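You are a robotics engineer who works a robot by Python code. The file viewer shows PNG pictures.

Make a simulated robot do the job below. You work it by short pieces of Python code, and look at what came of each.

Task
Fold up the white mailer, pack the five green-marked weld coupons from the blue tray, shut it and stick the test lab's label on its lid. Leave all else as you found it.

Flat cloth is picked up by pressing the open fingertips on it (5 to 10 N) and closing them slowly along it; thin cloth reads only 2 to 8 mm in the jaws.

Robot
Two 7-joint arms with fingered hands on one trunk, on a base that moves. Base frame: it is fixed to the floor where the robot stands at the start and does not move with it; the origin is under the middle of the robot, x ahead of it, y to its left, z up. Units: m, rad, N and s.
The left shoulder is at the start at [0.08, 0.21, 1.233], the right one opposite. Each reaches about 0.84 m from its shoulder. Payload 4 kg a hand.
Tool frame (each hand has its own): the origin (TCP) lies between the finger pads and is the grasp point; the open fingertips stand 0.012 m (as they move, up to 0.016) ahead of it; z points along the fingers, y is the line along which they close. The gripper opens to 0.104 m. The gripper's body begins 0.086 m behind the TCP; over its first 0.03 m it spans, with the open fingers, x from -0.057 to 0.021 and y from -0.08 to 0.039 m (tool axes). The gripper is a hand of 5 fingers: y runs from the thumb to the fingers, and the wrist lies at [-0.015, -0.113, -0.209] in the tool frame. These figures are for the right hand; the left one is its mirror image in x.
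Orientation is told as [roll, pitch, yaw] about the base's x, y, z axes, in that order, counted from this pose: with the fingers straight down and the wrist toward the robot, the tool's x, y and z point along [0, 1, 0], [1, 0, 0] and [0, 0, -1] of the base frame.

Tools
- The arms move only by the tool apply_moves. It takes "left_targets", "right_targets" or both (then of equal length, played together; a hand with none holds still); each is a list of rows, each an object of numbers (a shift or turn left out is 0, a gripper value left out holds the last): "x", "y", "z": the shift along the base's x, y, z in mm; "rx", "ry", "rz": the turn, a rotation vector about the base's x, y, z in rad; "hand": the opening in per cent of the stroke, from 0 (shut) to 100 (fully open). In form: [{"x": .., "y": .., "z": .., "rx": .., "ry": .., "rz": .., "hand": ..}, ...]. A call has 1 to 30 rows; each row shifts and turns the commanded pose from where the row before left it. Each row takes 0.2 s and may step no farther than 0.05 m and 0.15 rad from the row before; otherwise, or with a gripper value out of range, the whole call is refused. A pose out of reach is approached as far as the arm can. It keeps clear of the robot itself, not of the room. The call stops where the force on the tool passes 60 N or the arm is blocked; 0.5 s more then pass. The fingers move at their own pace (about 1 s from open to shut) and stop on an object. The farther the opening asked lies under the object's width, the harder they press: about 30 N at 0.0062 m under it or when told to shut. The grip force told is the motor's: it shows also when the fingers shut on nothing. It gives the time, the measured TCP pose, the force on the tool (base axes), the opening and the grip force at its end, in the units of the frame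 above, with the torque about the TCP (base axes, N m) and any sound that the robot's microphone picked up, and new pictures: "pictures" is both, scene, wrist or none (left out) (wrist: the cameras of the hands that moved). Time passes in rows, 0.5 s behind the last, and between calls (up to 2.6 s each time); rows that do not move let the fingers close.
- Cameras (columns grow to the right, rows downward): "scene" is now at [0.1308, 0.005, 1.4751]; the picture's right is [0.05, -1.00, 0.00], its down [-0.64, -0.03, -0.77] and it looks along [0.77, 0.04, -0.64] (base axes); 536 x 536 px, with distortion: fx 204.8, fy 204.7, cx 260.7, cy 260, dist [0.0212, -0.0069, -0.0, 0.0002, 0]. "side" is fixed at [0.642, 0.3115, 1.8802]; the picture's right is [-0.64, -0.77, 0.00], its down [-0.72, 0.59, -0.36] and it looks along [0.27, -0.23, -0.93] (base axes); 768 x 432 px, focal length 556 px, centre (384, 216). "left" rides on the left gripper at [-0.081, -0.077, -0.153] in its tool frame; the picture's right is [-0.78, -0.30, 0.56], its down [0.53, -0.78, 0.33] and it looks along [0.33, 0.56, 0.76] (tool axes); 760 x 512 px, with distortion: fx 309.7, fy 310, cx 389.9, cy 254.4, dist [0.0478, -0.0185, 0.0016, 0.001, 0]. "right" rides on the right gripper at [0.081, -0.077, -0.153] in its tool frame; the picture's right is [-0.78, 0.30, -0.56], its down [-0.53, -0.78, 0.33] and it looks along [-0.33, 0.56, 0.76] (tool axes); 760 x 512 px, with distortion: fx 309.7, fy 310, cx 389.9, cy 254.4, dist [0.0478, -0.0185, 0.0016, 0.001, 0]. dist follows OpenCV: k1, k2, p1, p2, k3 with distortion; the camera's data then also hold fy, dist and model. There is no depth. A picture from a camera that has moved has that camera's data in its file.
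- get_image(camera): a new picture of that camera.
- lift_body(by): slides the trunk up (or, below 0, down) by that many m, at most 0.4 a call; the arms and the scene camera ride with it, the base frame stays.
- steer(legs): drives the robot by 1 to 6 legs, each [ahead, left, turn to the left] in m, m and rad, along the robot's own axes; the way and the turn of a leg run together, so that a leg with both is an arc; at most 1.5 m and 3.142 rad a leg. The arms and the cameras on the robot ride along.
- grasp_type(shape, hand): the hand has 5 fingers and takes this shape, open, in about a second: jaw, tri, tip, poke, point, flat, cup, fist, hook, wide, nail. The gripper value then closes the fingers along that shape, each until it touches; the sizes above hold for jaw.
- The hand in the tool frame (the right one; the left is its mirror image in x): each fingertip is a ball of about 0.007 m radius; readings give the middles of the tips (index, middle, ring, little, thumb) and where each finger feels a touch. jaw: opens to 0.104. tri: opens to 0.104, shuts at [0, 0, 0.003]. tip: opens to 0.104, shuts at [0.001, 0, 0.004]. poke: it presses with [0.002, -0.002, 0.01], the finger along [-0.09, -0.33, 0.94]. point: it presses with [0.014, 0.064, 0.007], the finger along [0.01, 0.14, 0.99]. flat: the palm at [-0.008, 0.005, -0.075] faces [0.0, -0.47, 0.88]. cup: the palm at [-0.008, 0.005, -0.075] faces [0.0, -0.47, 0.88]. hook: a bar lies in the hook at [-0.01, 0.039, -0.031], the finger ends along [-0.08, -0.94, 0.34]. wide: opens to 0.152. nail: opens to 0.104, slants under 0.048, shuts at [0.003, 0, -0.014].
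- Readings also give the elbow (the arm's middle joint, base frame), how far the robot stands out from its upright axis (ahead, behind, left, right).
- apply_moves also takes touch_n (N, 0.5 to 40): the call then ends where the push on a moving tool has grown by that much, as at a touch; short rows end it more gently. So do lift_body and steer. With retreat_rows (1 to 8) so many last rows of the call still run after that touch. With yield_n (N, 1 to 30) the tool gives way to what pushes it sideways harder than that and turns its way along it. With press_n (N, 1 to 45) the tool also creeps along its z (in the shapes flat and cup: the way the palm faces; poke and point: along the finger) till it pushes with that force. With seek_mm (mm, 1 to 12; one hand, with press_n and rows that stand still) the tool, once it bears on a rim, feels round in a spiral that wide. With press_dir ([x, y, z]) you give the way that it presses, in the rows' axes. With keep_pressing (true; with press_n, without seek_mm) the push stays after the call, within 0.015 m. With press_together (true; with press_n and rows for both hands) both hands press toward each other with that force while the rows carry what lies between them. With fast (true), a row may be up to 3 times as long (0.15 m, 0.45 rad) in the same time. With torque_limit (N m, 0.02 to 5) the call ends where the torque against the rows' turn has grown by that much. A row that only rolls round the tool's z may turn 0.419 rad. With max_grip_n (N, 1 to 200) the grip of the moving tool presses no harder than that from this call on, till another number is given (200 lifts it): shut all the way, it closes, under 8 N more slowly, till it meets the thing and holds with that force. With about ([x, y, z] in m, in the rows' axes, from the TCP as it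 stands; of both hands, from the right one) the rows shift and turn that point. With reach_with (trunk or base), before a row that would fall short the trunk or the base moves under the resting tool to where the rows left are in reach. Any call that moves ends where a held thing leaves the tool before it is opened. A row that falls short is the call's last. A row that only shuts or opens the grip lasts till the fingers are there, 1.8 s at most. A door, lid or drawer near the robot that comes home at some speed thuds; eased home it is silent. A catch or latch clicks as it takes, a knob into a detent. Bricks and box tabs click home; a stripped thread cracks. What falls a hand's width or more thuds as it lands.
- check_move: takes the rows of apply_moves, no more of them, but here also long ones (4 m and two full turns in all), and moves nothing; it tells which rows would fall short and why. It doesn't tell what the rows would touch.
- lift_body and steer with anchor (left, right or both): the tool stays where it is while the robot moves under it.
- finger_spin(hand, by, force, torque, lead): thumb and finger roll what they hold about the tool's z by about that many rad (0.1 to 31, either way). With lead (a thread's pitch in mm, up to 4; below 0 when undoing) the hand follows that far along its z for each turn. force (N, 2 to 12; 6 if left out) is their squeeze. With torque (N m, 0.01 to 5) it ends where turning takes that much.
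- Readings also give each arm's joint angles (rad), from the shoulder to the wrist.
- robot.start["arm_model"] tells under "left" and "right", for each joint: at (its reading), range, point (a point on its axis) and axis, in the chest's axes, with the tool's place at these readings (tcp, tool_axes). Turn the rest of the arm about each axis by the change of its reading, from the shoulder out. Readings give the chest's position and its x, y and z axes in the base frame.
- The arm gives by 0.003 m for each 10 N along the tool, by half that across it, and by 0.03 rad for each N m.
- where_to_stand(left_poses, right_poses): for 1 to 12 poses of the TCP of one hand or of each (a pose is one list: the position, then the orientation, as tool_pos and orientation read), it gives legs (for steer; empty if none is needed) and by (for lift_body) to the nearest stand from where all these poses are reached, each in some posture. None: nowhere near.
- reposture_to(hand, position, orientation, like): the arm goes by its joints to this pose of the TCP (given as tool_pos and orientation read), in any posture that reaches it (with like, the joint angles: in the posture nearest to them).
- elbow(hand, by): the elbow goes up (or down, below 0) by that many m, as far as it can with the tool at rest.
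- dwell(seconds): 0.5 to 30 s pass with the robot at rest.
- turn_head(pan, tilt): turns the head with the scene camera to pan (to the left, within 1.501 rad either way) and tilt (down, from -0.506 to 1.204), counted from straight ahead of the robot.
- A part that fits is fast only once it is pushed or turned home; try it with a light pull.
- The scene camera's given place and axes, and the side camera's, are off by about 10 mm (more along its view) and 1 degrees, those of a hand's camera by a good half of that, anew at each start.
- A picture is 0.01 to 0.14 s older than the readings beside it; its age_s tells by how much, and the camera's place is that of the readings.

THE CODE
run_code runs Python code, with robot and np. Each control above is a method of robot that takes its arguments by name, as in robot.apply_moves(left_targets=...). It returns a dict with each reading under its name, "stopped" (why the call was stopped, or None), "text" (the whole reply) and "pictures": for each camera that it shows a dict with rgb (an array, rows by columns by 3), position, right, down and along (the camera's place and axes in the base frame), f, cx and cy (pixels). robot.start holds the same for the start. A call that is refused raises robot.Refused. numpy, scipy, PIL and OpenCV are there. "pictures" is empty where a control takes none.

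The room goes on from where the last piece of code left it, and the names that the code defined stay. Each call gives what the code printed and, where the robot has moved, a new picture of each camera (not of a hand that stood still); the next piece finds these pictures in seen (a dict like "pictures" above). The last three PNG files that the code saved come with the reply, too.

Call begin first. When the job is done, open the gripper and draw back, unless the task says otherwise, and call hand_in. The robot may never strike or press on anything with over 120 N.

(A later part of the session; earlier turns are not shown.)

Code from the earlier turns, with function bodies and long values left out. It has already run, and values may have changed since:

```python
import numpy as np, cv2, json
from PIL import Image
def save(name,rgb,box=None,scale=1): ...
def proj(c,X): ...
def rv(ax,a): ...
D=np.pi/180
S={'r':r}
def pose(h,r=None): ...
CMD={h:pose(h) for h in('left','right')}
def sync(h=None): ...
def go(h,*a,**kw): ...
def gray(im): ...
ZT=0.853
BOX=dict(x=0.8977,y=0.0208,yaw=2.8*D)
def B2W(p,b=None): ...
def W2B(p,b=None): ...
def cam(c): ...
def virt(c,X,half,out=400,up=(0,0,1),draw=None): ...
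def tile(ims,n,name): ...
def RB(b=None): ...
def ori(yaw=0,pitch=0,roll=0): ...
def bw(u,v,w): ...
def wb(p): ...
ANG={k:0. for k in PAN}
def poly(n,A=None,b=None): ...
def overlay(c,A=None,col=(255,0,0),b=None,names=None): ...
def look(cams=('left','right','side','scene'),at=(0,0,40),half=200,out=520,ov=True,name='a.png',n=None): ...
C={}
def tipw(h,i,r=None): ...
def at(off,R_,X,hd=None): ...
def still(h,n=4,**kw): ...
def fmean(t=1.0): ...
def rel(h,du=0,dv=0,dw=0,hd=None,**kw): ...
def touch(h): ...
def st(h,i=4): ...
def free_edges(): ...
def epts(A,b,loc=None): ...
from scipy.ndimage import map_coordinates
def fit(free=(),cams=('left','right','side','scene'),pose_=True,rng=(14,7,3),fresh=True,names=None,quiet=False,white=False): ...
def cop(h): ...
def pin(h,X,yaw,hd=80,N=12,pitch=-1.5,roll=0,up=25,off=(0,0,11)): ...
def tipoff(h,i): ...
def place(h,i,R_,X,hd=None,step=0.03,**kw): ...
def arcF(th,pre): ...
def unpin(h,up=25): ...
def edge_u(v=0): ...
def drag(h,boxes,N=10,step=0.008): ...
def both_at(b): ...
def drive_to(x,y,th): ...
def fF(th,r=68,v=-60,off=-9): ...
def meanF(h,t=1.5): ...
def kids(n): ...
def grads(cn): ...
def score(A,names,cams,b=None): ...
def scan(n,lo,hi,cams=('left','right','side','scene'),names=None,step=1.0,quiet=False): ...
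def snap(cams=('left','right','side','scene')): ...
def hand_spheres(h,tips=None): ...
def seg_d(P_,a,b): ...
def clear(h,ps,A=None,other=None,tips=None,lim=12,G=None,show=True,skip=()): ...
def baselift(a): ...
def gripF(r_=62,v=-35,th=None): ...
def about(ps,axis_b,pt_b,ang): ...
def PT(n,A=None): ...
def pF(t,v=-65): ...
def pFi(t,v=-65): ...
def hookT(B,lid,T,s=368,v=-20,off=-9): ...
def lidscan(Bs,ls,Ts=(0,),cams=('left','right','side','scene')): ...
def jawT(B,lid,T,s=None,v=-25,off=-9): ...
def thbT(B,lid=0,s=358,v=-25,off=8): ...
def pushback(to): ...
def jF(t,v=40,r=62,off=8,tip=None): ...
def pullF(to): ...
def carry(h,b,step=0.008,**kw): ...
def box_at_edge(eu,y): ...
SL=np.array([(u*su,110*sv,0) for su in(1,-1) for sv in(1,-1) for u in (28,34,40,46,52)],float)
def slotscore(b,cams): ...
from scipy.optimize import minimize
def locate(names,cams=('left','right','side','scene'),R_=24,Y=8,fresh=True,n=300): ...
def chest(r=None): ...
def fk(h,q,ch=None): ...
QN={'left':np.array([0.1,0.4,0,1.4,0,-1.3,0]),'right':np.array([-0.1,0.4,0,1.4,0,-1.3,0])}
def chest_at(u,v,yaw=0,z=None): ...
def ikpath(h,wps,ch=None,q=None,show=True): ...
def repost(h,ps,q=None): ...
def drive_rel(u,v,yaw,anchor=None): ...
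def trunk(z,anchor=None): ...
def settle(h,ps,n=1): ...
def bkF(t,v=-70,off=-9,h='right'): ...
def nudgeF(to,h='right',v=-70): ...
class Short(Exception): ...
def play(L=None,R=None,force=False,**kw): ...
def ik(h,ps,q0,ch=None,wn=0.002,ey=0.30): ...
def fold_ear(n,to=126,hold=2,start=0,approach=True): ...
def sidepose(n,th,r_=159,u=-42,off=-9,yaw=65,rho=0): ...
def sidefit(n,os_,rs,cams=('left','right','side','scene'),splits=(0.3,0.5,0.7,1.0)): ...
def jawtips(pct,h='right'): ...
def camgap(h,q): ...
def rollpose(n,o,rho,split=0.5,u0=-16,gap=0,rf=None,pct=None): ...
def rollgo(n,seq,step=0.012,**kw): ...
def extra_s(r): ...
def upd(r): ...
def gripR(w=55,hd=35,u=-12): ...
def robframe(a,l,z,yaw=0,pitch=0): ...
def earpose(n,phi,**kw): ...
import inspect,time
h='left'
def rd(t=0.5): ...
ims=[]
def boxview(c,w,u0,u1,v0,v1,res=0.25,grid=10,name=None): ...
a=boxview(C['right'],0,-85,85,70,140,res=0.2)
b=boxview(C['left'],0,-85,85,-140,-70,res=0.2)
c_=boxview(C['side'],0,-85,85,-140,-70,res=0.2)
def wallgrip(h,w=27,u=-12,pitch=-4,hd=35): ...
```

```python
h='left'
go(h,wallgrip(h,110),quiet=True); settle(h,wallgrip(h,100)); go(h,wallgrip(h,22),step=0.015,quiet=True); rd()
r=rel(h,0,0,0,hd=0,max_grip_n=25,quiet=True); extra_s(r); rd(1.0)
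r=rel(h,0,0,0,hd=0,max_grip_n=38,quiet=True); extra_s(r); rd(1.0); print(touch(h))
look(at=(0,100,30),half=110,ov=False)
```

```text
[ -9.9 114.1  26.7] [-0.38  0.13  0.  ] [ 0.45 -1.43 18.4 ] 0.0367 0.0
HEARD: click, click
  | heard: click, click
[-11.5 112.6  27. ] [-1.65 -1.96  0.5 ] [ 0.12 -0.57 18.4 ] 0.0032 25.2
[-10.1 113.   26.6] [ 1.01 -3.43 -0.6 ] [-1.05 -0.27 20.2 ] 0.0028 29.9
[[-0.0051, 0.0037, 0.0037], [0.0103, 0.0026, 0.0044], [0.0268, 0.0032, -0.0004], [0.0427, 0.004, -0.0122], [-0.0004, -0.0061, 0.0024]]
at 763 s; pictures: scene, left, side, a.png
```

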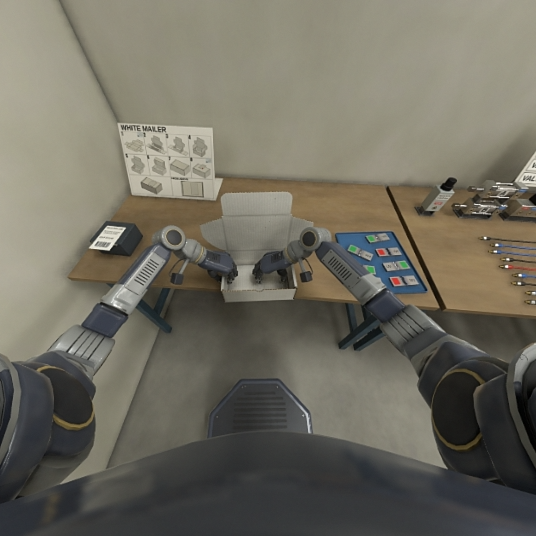

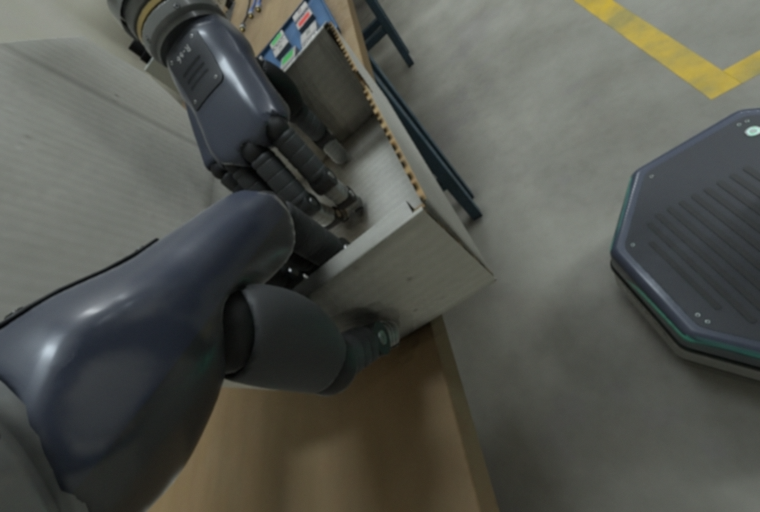

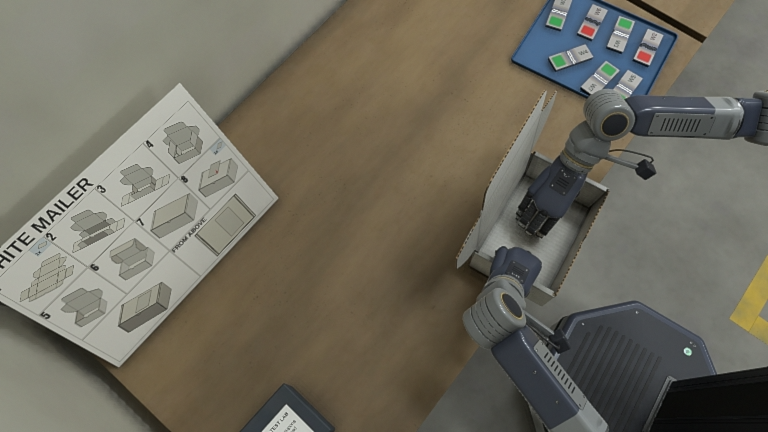

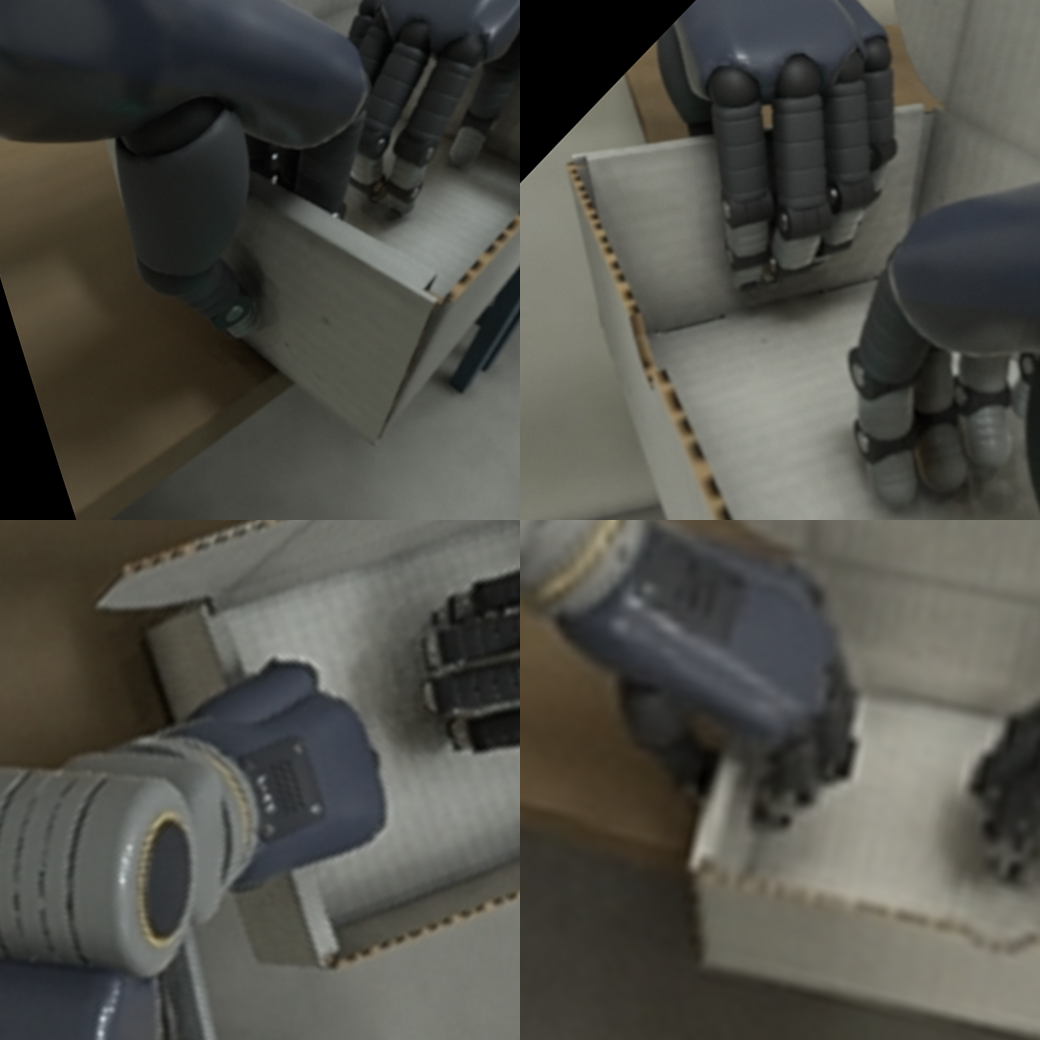

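```python
still('left',1,max_grip_n=20,quiet=True)
h='right'
sync(h); rel(h,0,0,15,quiet=True); rel(h,0,0,0,hd=35,quiet=True); rel(h,0,0,75,quiet=True)
print(np.round(wb(pose(h)[0]),1),S['r']['right_joint angles'])
go(h,wallgrip(h,105),quiet=True); settle(h,wallgrip(h,100)); go(h,wallgrip(h,22),step=0.015,quiet=True); rd()
r=rel(h,0,0,0,hd=0,max_grip_n=30,quiet=True); extra_s(r); rd(1.0); print(touch(h))
look(at=(0,0,30),half=170,ov=False)
```

```text
[ -8.4 -43.8  91.9] [0.532, 0.84, -1.122, 1.442, 1.262, -1.388, -0.874]
[ -12.1 -112.6   26.2] [ 0.09 -0.03  2.1 ] [-0.19  0.07 -0.2 ] 0.0352 0.0
[ -12.4 -112.6   26.4] [-0.01 -2.12  1.4 ] [-0.91  0.43  0.7 ] 0.0006 29.8
[[0.0047, 0.0023, 0.0045], [-0.0112, 0.0045, 0.0032], [-0.0284, 0.006, -0.0012], [-0.0429, 0.0077, -0.0129], [0.0, -0.0071, 0.0031]]
at 774 s; pictures: scene, right, side, a.png
```

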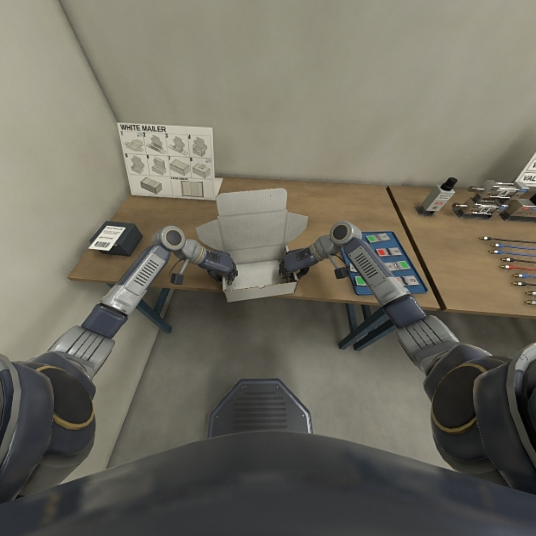

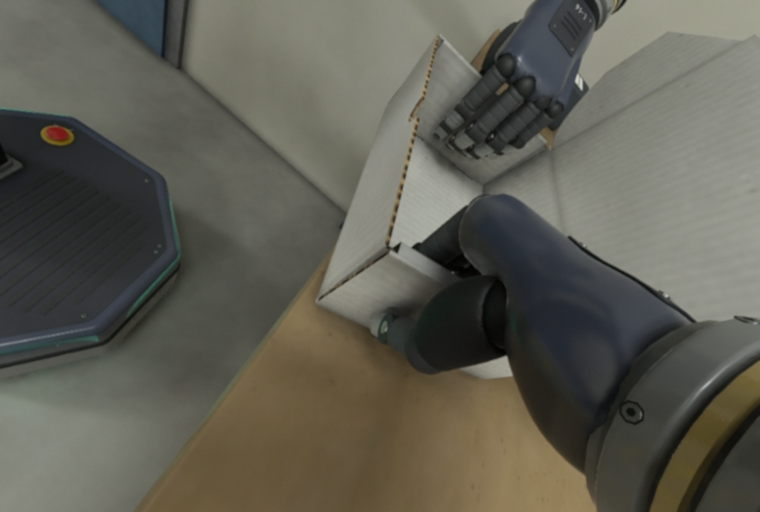

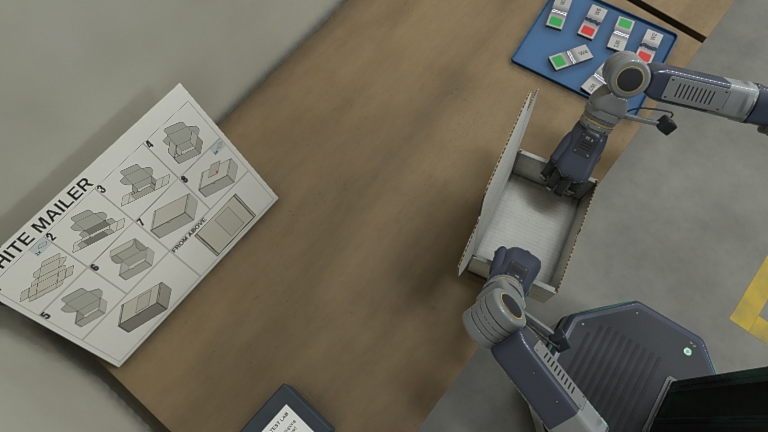

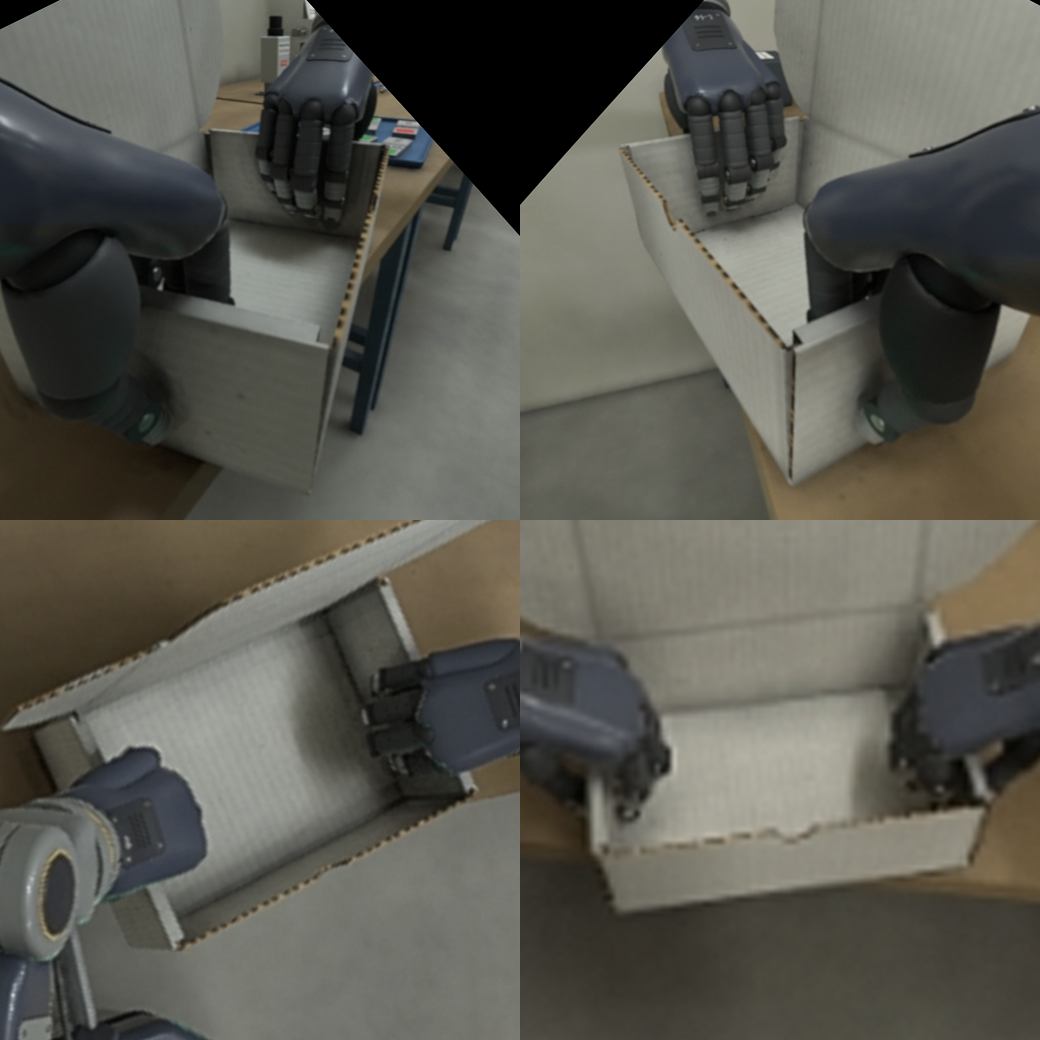

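```python
FIX=['oL','oR','F','B','lid','wR','wL','T']
def locate2(names=None,cams=('left','right','side','scene'),R_=16,Y=8,fresh=True,free=()):
    names=names or FIX
    if fresh: snap(cams)
    mk=lambda x:dict(x=x[0]/1000,y=x[1]/1000,yaw=x[2]*D)
    AA=lambda x:{**ANG,**{k:x[3+i] for i,k in enumerate(free)}}
    f=lambda x:-score(AA(x),names,cams,mk(x))
    x0=np.array([BOX['x']*1000,BOX['y']*1000,BOX['yaw']/D]+[ANG[k] for k in free],float); cand=[x0]
    if R_:
        G=[x0+np.r_[a,b_,c_,np.zeros(len(free))] for a in np.arange(-R_,R_+1,4) for b_ in np.arange(-R_,R_+1,4) for c_ in np.arange(-Y,Y+.1,2)]
        sc_=[f(x) for x in G]; cand+=[G[i] for i in np.argsort(sc_)[:3]]
    st_=np.diag([3,2,0.8]+[1.5]*len(free))
    best=min((minimize(f,x,method='Nelder-Mead',options=dict(initial_simplex=np.vstack([x,x+st_]),xatol=0.1,fatol=0.2,maxfev=90+50*len(free))) for x in cand),key=lambda s:s.fun)
    BOX.update(mk(best.x)); ANG.update({k:float(best.x[3+i]) for i,k in enumerate(free)}); print('locate',np.round(best.x,2),int(-best.fun))
t0=time.time()
piv=bw(-12,113,0); a=6.5*D; c=piv+rv([0,0,1],a)@(bw(0,0,0)-piv); BOX.update(x=c[0],y=c[1],yaw=BOX['yaw']+a); ANG.update(B=86,F=88)
locate2(R_=4,Y=2,free=('B','F','lid')); print(time.time()-t0)
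look(at=(0,0,60),half=220)
```

```text
locate [ 749.58 -110.29   25.73   85.97   87.87   -1.18] 377
14.378383874893188
at 774 s; pictures: a.png
```

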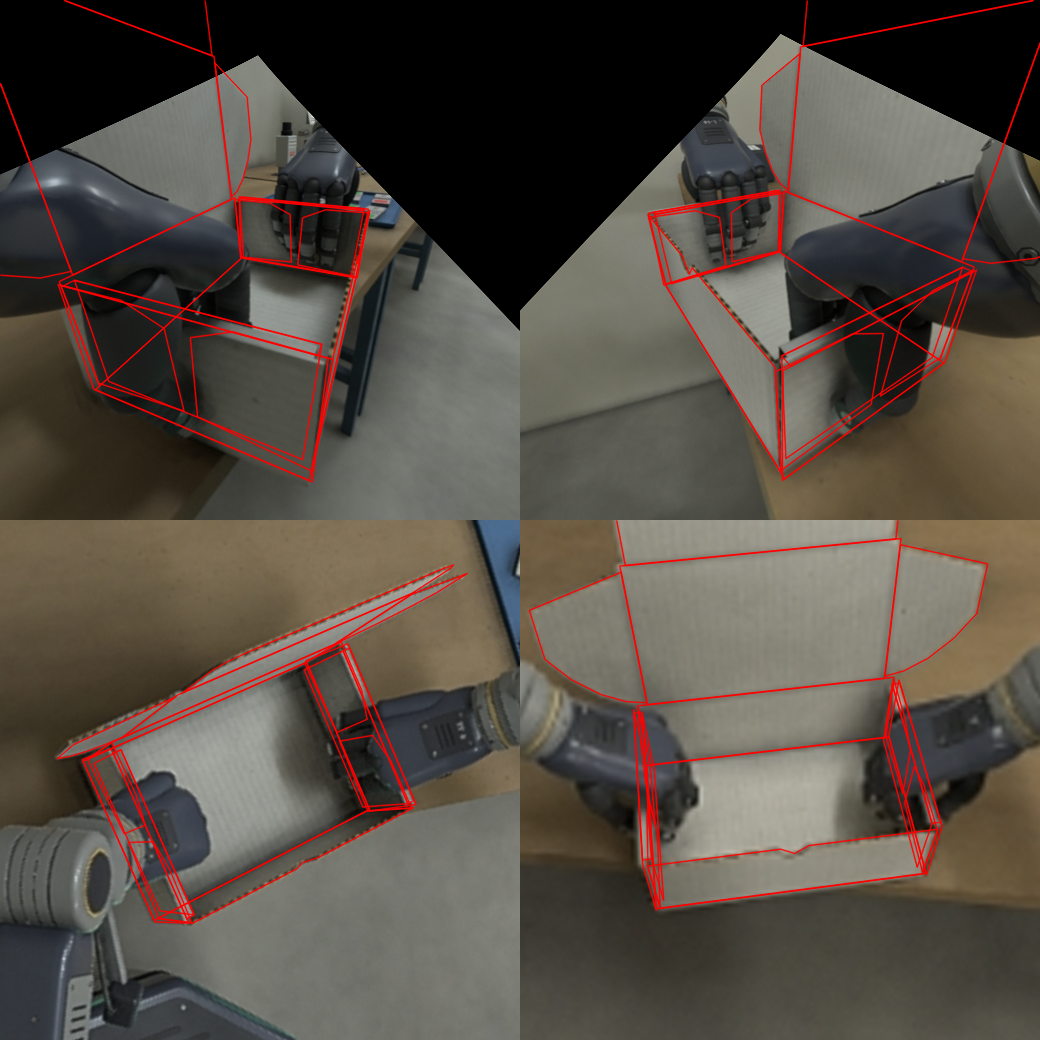

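```python
def carry2(b,lift=2,step=0.008):
    W={}
    sync()
    for hh in('left','right'):
        p,R_=CMD[hh]; pl=W2B(p); Rl=RB().T@R_; w=[]
        for t in np.linspace(0,1,9):
            bb={k:BOX[k]+(b[k]-BOX[k])*t for k in BOX}; w.append((B2W(pl,bb)+[0,0,lift/1000],RB(bb)@Rl))
        w.append((B2W(pl,b),RB(b)@Rl)); W[hh]=w
    r=play(L=W['left'],R=W['right'],step=step,astep=0.03,quiet=True); BOX.update(b); return r
b=box_at_edge(-105,-0.12); print(b)
still('right',1,max_grip_n=20,quiet=True)
r=carry2(b); extra_s(r); print(fmean(0.6))
play(L=CMD['left']+(35,),R=CMD['right']+(35,),quiet=True); print(fmean(0.6))
sync(); play(L=(CMD['left'][0]+[0,0,0.085],CMD['left'][1]),R=(CMD['right'][0]+[0,0,0.085],CMD['right'][1]),quiet=True)
play(L=(CMD['left'][0]+RB()@[-0.03,0.09,0.02],CMD['left'][1]),R=(CMD['right'][0]+RB()@[-0.03,-0.09,0.02],CMD['right'][1]),quiet=True)
locate2(R_=4,Y=2,free=('B','F','lid'))
look(at=(0,0,60),half=220)
```

```text
{'x': np.float64(0.7977034188602804), 'y': np.float64(-0.09846698775309565), 'yaw': np.float64(0.20654167078897534)}
{'left': array([1.83, 0.43, 1.9 ]), 'right': array([0.71, 0.46, 1.5 ])}
{'left': array([-0.41,  0.49,  0.4 ]), 'right': array([0.43, 0.11, 0.7 ])}
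locate [800.33 -95.92  11.68  86.25  88.35  -0.89] 362
at 785 s; pictures: scene, right, left, side, a.png
```

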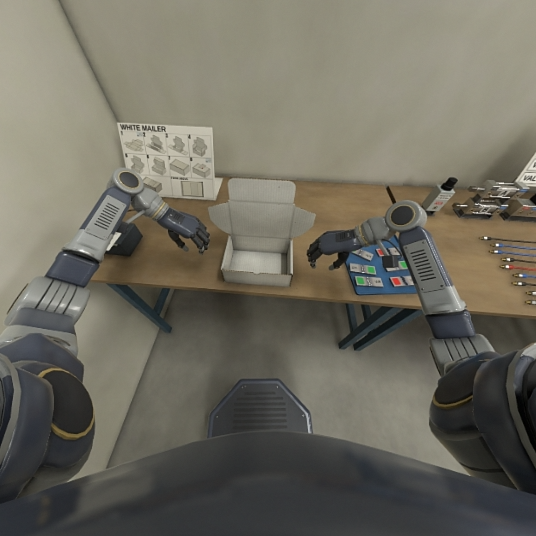

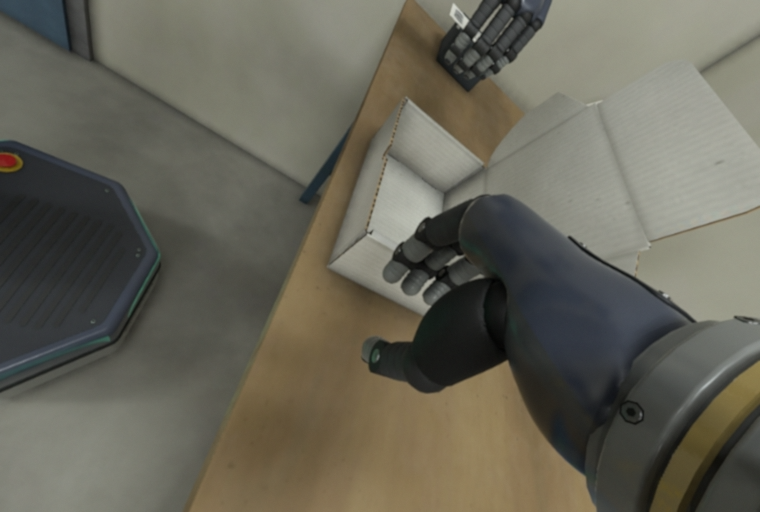

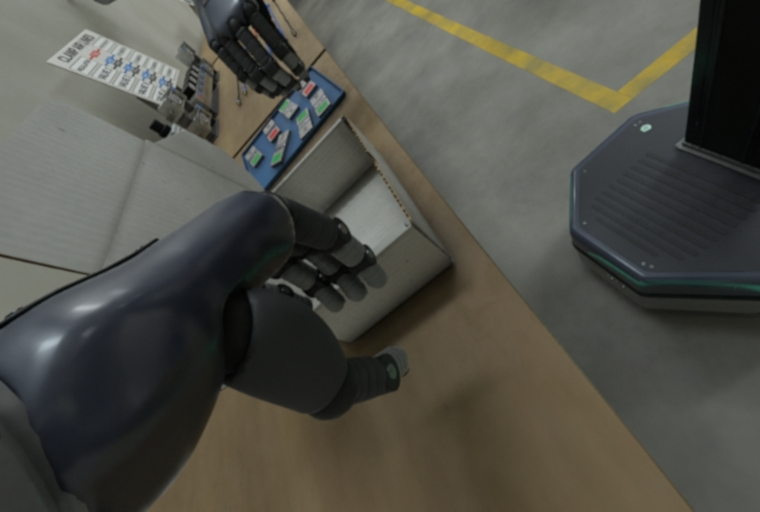

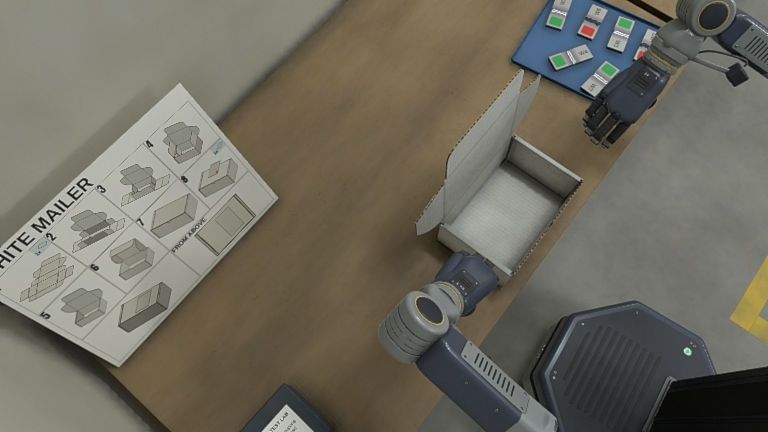

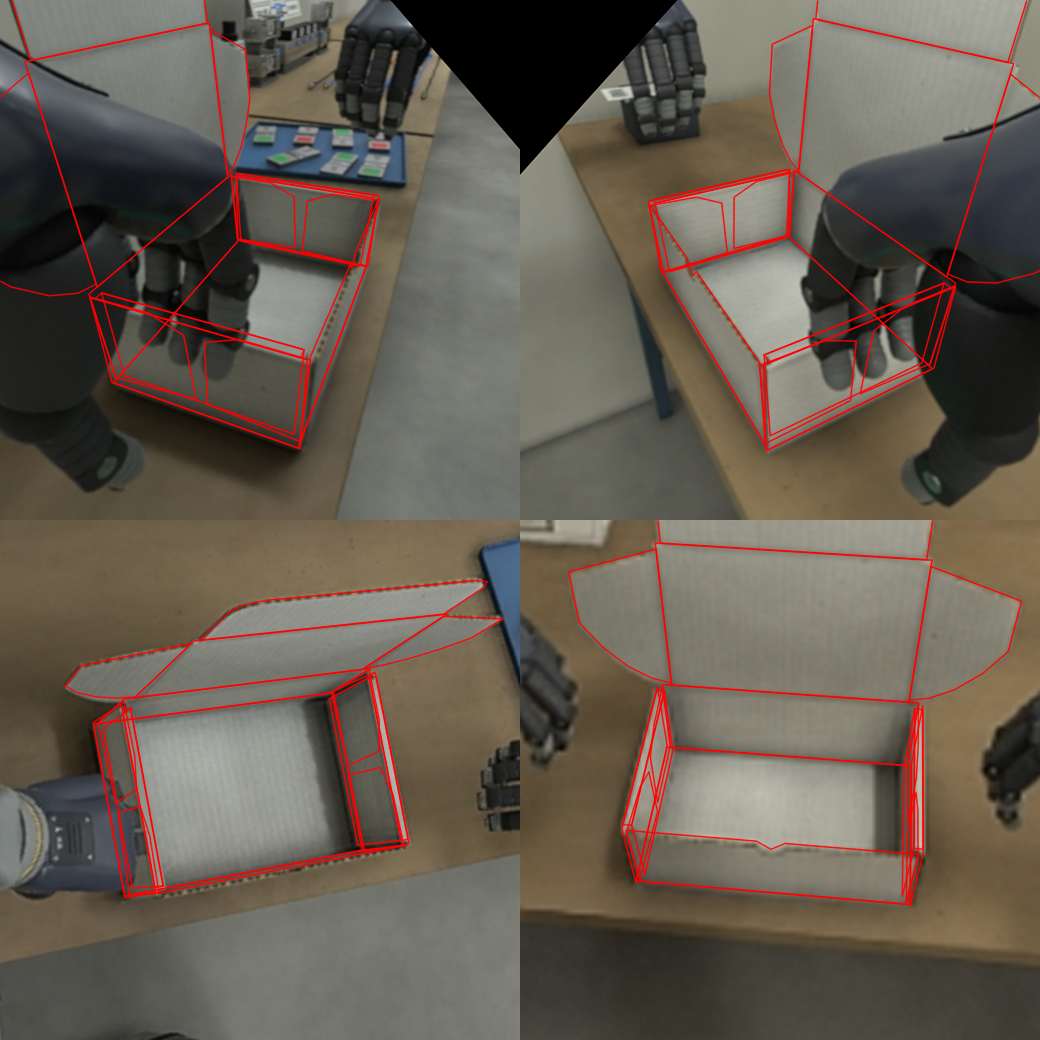

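```python
print(QN)
X,Y,T=S['r']['robot x, y, heading']; print(np.round(wb([X,Y,ZT])),(T-BOX['yaw'])/D,S['r']['stands out'],S['r']['chest position'])
sync()
go('left',at((0,0,0),ori(-70,-20),(-130,290,190)),quiet=True)
go('right',at((0,0,0),ori(60,-10),(-60,-300,180)),quiet=True)
drive_rel(-480,-130,0)
print(np.round(wb(pose('left')[0])),np.round(wb(pose('right')[0])),S['r']['left_joint angles'],S['r']['right_joint angles'])
for X_ in [(20,-420,130),(20,-420,5),(-40,-400,5),(180,-490,5),(20,0,10),(20,-60,120)]:
  for yw in (0,30):
    ps=at((0,0,0),ori(yw,0),X_); q,e=ik('right',ps,np.array(S['r']['right_joint angles'])); print(X_,yw,np.round(q,2),round(e,4),camgap('right',q))
```

```text
{'left': array([ 0.1,  0.4,  0. ,  1.4,  0. , -1.3,  0. ]), 'right': array([-0.1,  0.4,  0. ,  1.4,  0. , -1.3,  0. ])}
[-543.  -61.    0.] 5.563333180264536 [0.608, 0.27, 0.465, 0.46] [0.2839, -0.2632, 1.2758]
base [-476. -122.    0.] 0.5 None
[-35. 178. 192.] [ -22. -413.  180.] [1.199, 0.892, -0.876, 1.384, 1.724, -1.784, -1.25] [1.239, 0.764, -0.897, 1.696, 1.374, -1.611, -0.838]
(20, -420, 130) 0 [ 0.74  0.44 -0.53  1.84  0.32 -1.57 -0.07] 0.0 117
(20, -420, 130) 30 [ 0.66  0.52 -0.29  1.68  0.63 -1.69 -0.66] 0.0 94
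(20, -420, 5) 0 [ 1.17  0.3  -1.05  1.63  0.32 -1.13 -0.09] 0.0 117
(20, -420, 5) 30 [ 0.93  0.36 -0.65  1.47  0.68 -1.3  -0.81] 0.0 105
(-40, -400, 5) 0 [-1.28 -0.32  1.34  1.84  0.3  -1.11  0.02] 0.0 117
(-40, -400, 5) 30 [ 1.56  0.29 -1.31  1.71  0.71 -1.28 -0.74] 0.0 108
(180, -490, 5) 0 [ 0.44  0.77 -0.21  0.8   0.35 -0.95 -0.35] 0.0 117
(180, -490, 5) 30 [ 0.4   0.97  0.14  0.46  0.48 -1.11 -1.16] 0.0 106
(20, 0, 10) 0 [ 1.79 -0.79 -2.07  1.12 -0.99 -0.99  0.54] 0.001 117
(20, 0, 10) 30 [ 0.    0.96 -1.5   1.21  0.48 -0.97  0.9 ] 0.0001 117
(20, -60, 120) 0 [ 0.06  1.2  -1.51  1.49  0.56 -1.5   1.43] 0.0001 117
(20, -60, 120) 30 [ 0.23  1.05 -1.37  1.56  0.61 -1.25  0.75] 0.0 117
at 789 s; pictures: scene, right, left, side
```

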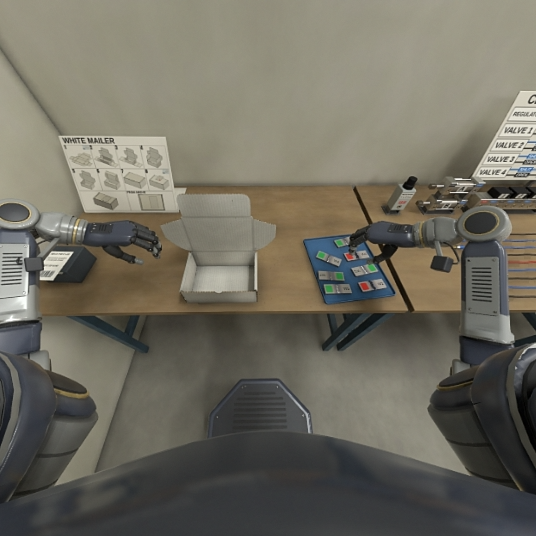

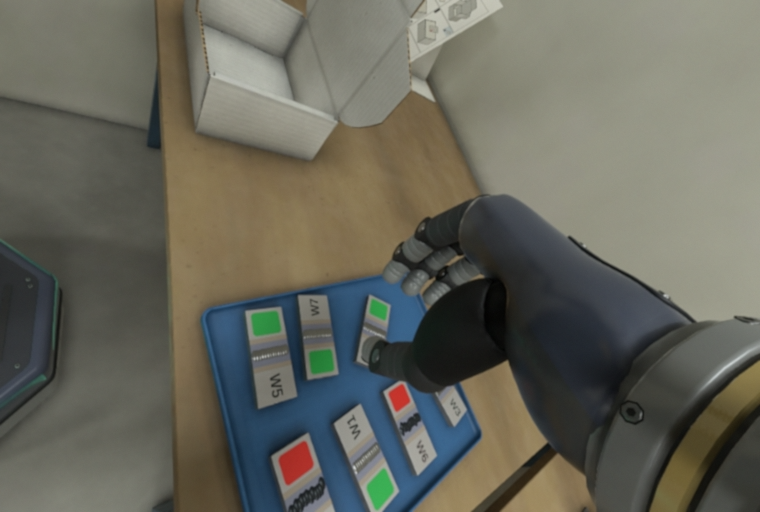

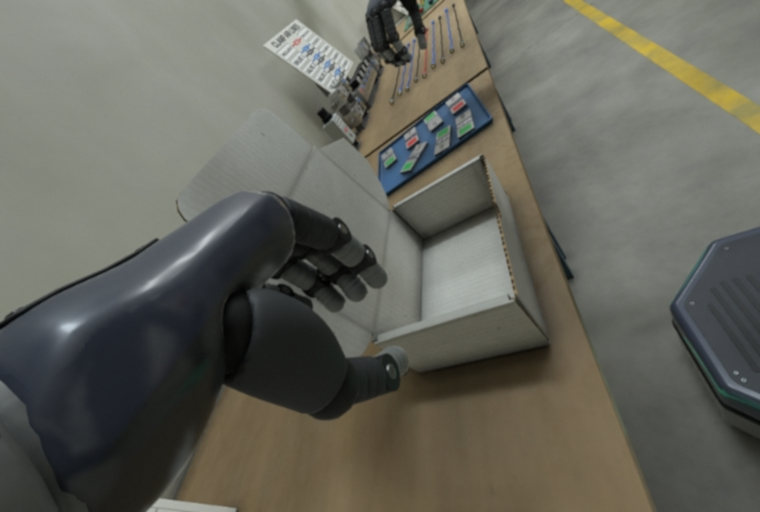

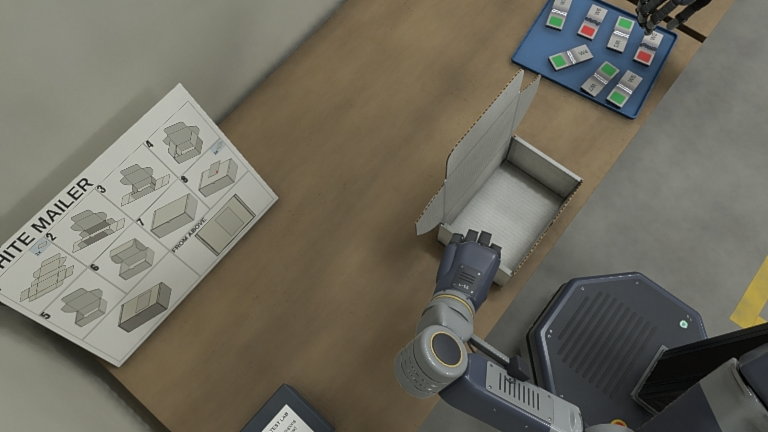

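```python
rel('left',-40,70,0,quiet=True)
h='right'
CV=[]
for X_,yw,pt in [((-10,-520,110),10,-15),((60,-470,70),10,-10)]:
    settle(h,at((0,0,0),ori(yw,pt),X_)); still(h,2,quiet=True); CV.append(cam('right')); print(np.round(wb(CV[-1]['position'])),S['r']['right_joint angles'])
save('a.png',CV[0]['rgb'],scale=1.5); save('b.png',CV[1]['rgb'],scale=1.5)
boxview(CV[0],4,-100,230,-570,-310,res=0.33,grid=20,name='c.png')
```

```text
[-141. -458.  244.] [1.501, 0.389, -0.888, 1.768, 0.871, -1.257, -0.644]
[ -58. -408.  215.] [1.183, 0.497, -0.927, 1.569, 0.707, -1.094, -0.391]
at 796 s; pictures: scene, right, left, side, a.png, b.png, c.png
```

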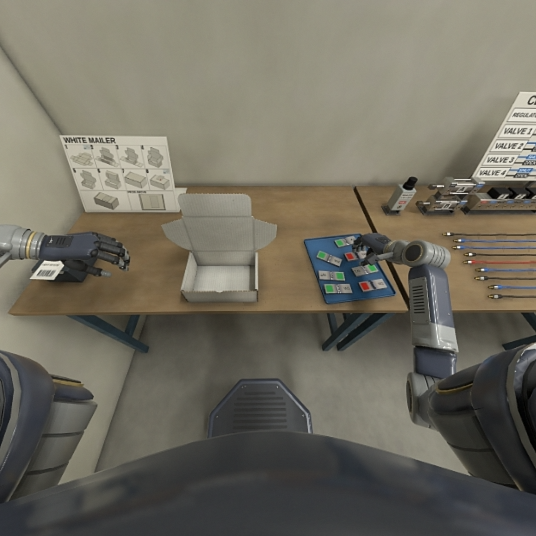

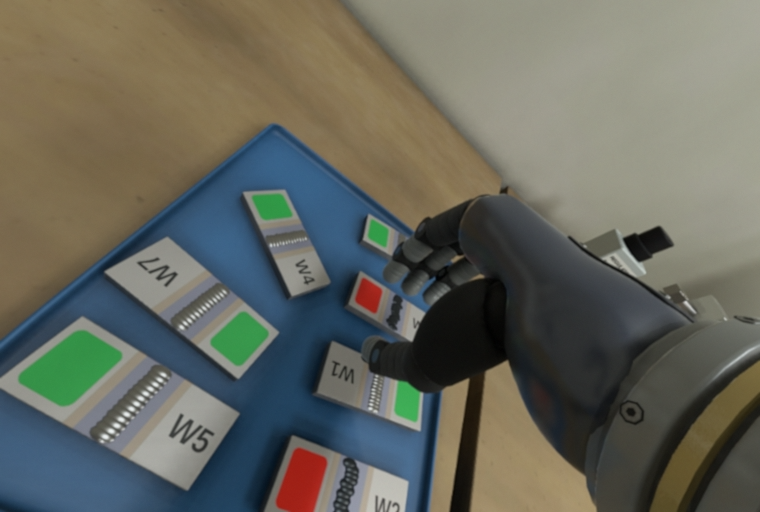

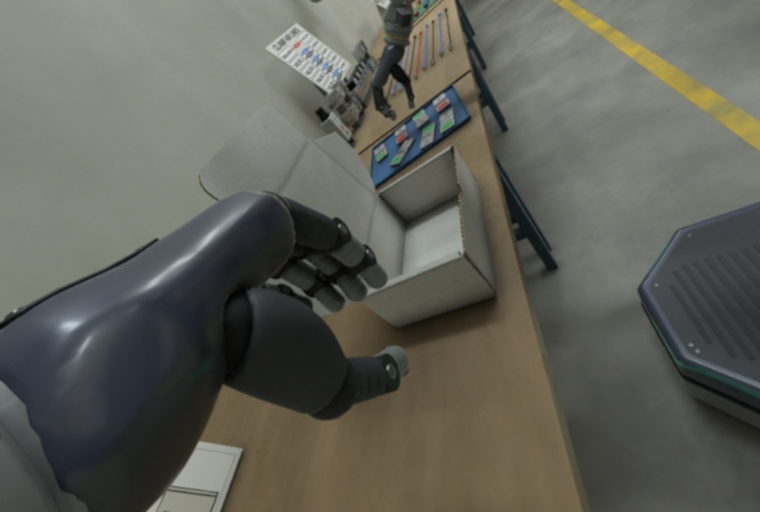

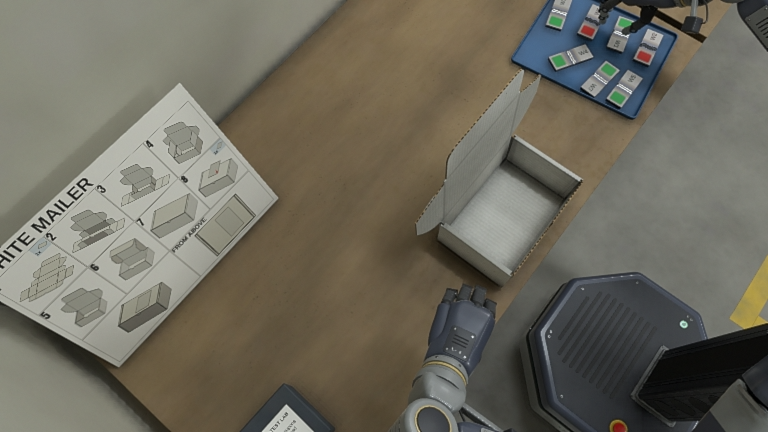

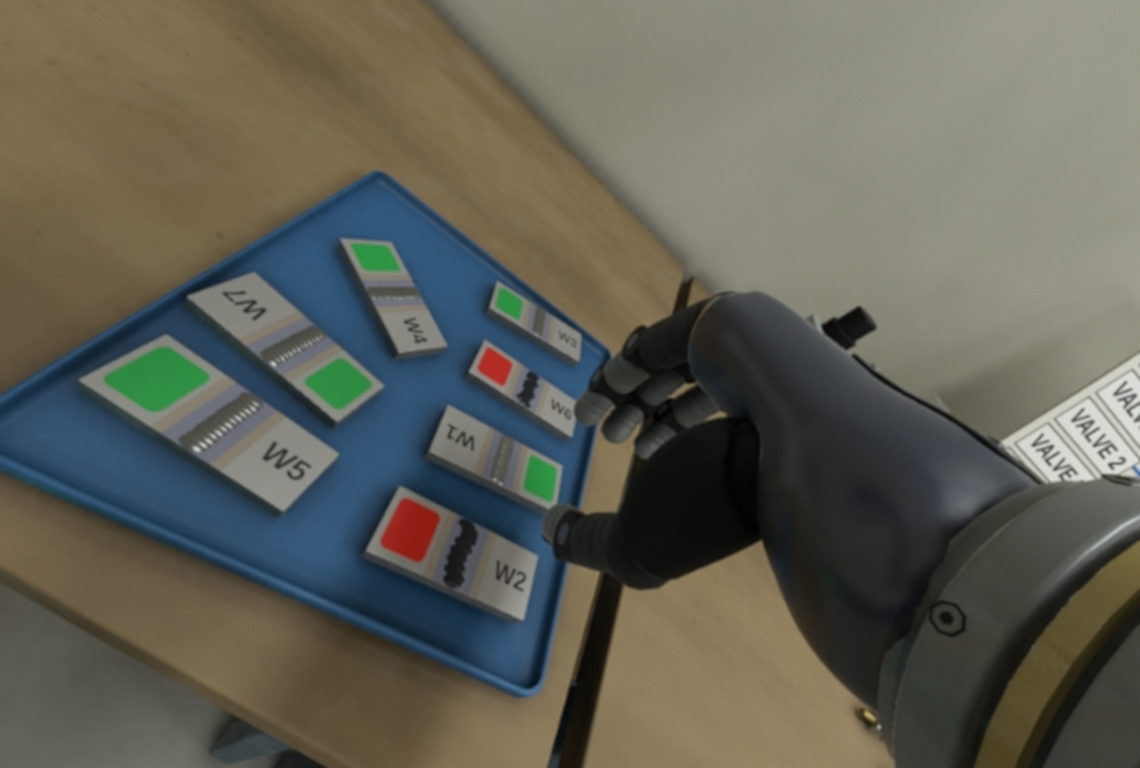

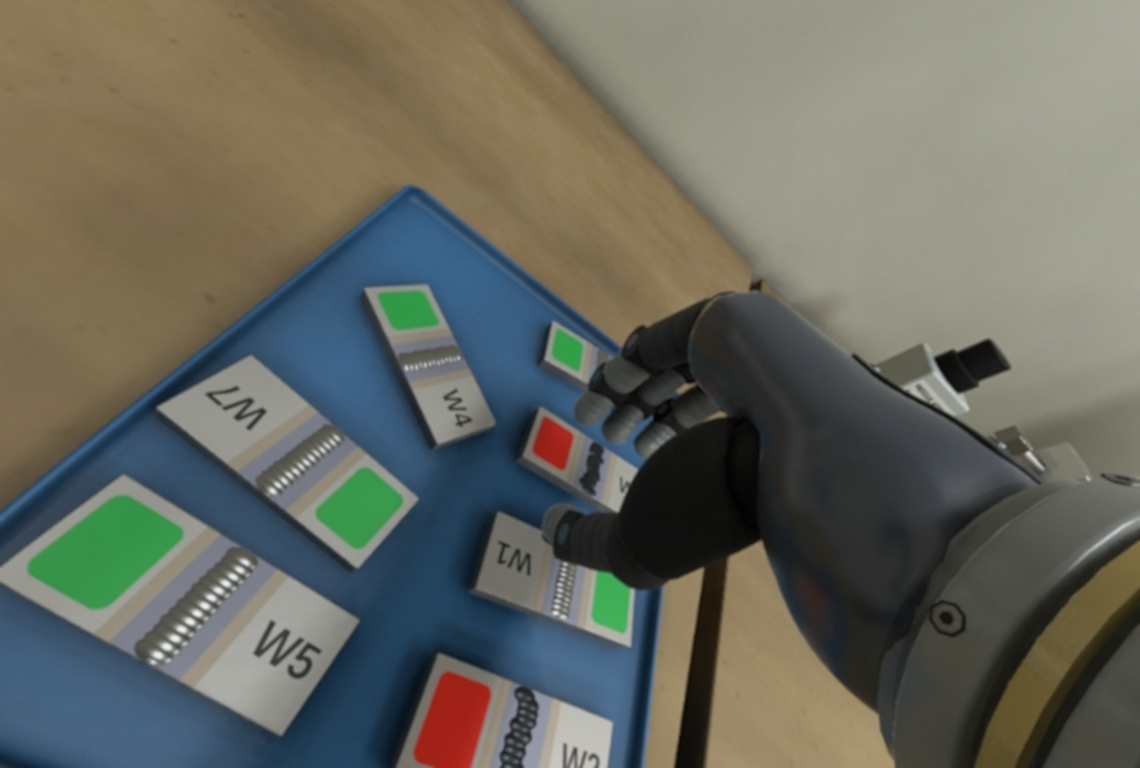

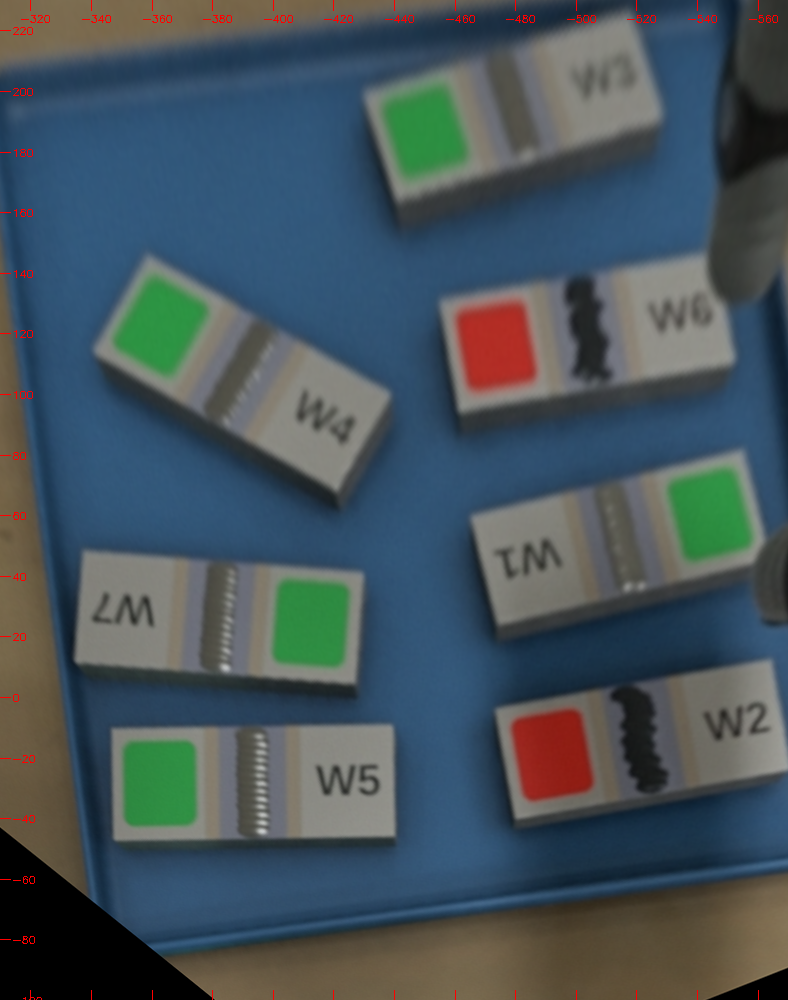

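```python
from scipy import ndimage as ndi
def blobs(c,col='g',mina=25):
    im=c['rgb'].astype(float); R_,G_,B_=im[...,0],im[...,1],im[...,2]
    m=(G_-np.maximum(R_,B_)>35) if col=='g' else (R_-np.maximum(G_,B_)>70)
    lab,n_=ndi.label(m); out=[]
    for i in range(1,n_+1):
        yy,xx=np.where(lab==i)
        if len(yy)>=mina: out.append((xx,yy))
    return out
C['side']=cam('side')
def patchc(c,w,col='g'):
    res=0.5; im=boxview(c,w,-100,230,-580,-310,res=res,grid=0); cc=dict(rgb=im); out=[]
    for xx,yy in blobs(cc,col,800): out.append((230-yy.mean()*res,-310-xx.mean()*res,len(xx)*res*res))
    return np.array(sorted(out))
for w in (4,8,12):
    print('w',w)
    for c in (CV[0],CV[1],C['side']): print(np.round(patchc(c,w),1).tolist())
```

```text
w 4
[[-28.4, -362.6, 672.5], [24.5, -412.5, 671.0], [60.5, -544.2, 674.5], [122.5, -363.0, 680.5], [186.7, -450.2, 661.2]]
[[-31.5, -365.7, 677.5], [21.5, -415.6, 675.5], [56.4, -547.8, 631.0], [119.9, -365.9, 687.0], [184.6, -453.2, 696.0]]
[[-32.5, -371.0, 541.0], [19.0, -419.0, 536.2], [55.8, -547.8, 503.5], [114.8, -371.0, 560.2], [178.0, -456.0, 573.8]]
w 8
[[-30.3, -364.2, 654.2], [21.7, -413.2, 649.2], [57.1, -542.8, 653.8], [118.1, -364.6, 657.8], [181.2, -450.4, 639.0]]
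[[-32.2, -366.5, 651.2], [20.0, -415.4, 648.5], [54.2, -545.2, 606.8], [116.5, -366.7, 660.2], [180.0, -452.4, 668.8]]
[[-32.7, -367.9, 536.8], [18.8, -415.6, 530.0], [55.4, -543.9, 501.2], [114.0, -367.8, 556.8], [177.1, -452.5, 569.2]]
w 12
[[-32.1, -365.9, 626.8], [19.0, -413.9, 626.2], [53.8, -541.4, 631.0], [113.7, -366.1, 635.8], [175.8, -450.5, 617.8]]
[[-32.6, -367.4, 629.0], [18.5, -415.3, 625.5], [52.1, -542.5, 582.5], [113.2, -367.5, 635.2], [175.4, -451.5, 644.2]]
[[-32.7, -364.7, 532.2], [18.4, -412.3, 526.8], [54.9, -540.1, 495.5], [113.3, -364.6, 552.5], [176.1, -449.0, 564.2]]
at 796 s; pictures: none, as the robot has not moved
```

```python
def fitcoupon(c,u,v,ang,w=12,L=90,Wd=36):
    """ang: direction of long axis from +v toward -u (=yaw about z), deg"""
    g=c['rgb'].astype(np.float32); g=g[...,0]   # red channel: coupon bright, tray dark
    def pts(x,d):
        a=x[2]*D; e=np.array([-np.sin(a),np.cos(a)]); n_=np.array([np.cos(a),np.sin(a)]); P=[]
        for t in np.r_[np.linspace(-42,-18,7),np.linspace(18,42,7)]:
            for s in(1,-1): P.append(x[:2]+e*t+n_*s*(Wd/2+d))
        for t in np.linspace(-15,15,7):
            for s in(1,-1): P.append(x[:2]+n_*t+e*s*(L/2+d))
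        P=np.array(P); X=np.c_[P,np.full(len(P),w)]/1000@RB().T+bw(0,0,0); uv=proj(c,X)
        return map_coordinates(g,[uv[:,1],uv[:,0]],order=1)
    f=lambda x:-np.clip(pts(x,-1.0)-pts(x,1.0),-5,45).sum()
    x0=np.array([u,v,ang],float); G=[x0+[a,b,c_] for a in range(-6,7,2) for b in range(-6,7,2) for c_ in range(-6,7,2)]; x=min(G,key=f)
    s=minimize(f,x,method='Nelder-Mead',options=dict(initial_simplex=np.vstack([x,x+np.eye(3)]),xatol=0.05,fatol=0.2)); return s.x,-s.fun
CP={'W5':(-32,-396,0),'W7':(20,-385,-4),'W4':(98,-392,-30),'W1':(47,-513,14),'W3':(183,-478,16),'W6':(110,-502,11),'W2':(-20,-520,10)}
for k in CP:
    x,s=fitcoupon(CV[0],*CP[k]); x1,s1=fitcoupon(CV[1],*CP[k]); print(k,np.round(x,1),int(s),np.round(x1,1),int(s1)); CP[k]=tuple(x)
im=boxview(CV[0],12,-100,230,-570,-310,res=0.33,grid=20)
def cpoly(x,L=90,Wd=36):
    a=x[2]*D; e=np.array([-np.sin(a),np.cos(a)]); n_=np.array([np.cos(a),np.sin(a)]); return np.array([np.array(x[:2])+e*i*L/2+n_*j*Wd/2 for i,j in((1,1),(1,-1),(-1,-1),(-1,1))])
for k in CP:
    P=cpoly(CP[k]); cv2.polylines(im,[np.round(np.c_[(-310-P[:,1])/0.33,(230-P[:,0])/0.33]).astype(np.int32)],True,(255,255,0),1)
save('a.png',im)
im=boxview(CV[0],12,60,200,-530,-430,res=0.125,grid=5); save('b.png',im)
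```

```text
W5 [ -32. -396.    0.] 1890 [ -31.9 -397.1    0.2] 1890
W7 [  21. -385.   -4.] 1890 [  20. -386.   -4.] 1890
W4 [  98.8 -391.8  -29.7] 1871 [  98. -394.  -30.] 1890
W1 [  46.1 -512.1   14.3] 1824 [  45.6 -513.1   13.1] 1512
W3 [ 183.8 -478.5   16.9] 1472 [ 185.2 -479.2   20.2] 1007
W6 [ 111.8 -501.4   10. ] 1715 [ 111.6 -502.4   10.3] 1244
W2 [ -18. -520.   10.] 1890 [ -18.7 -520.6   11.1] 1080
at 796 s; pictures: a.png, b.png
```

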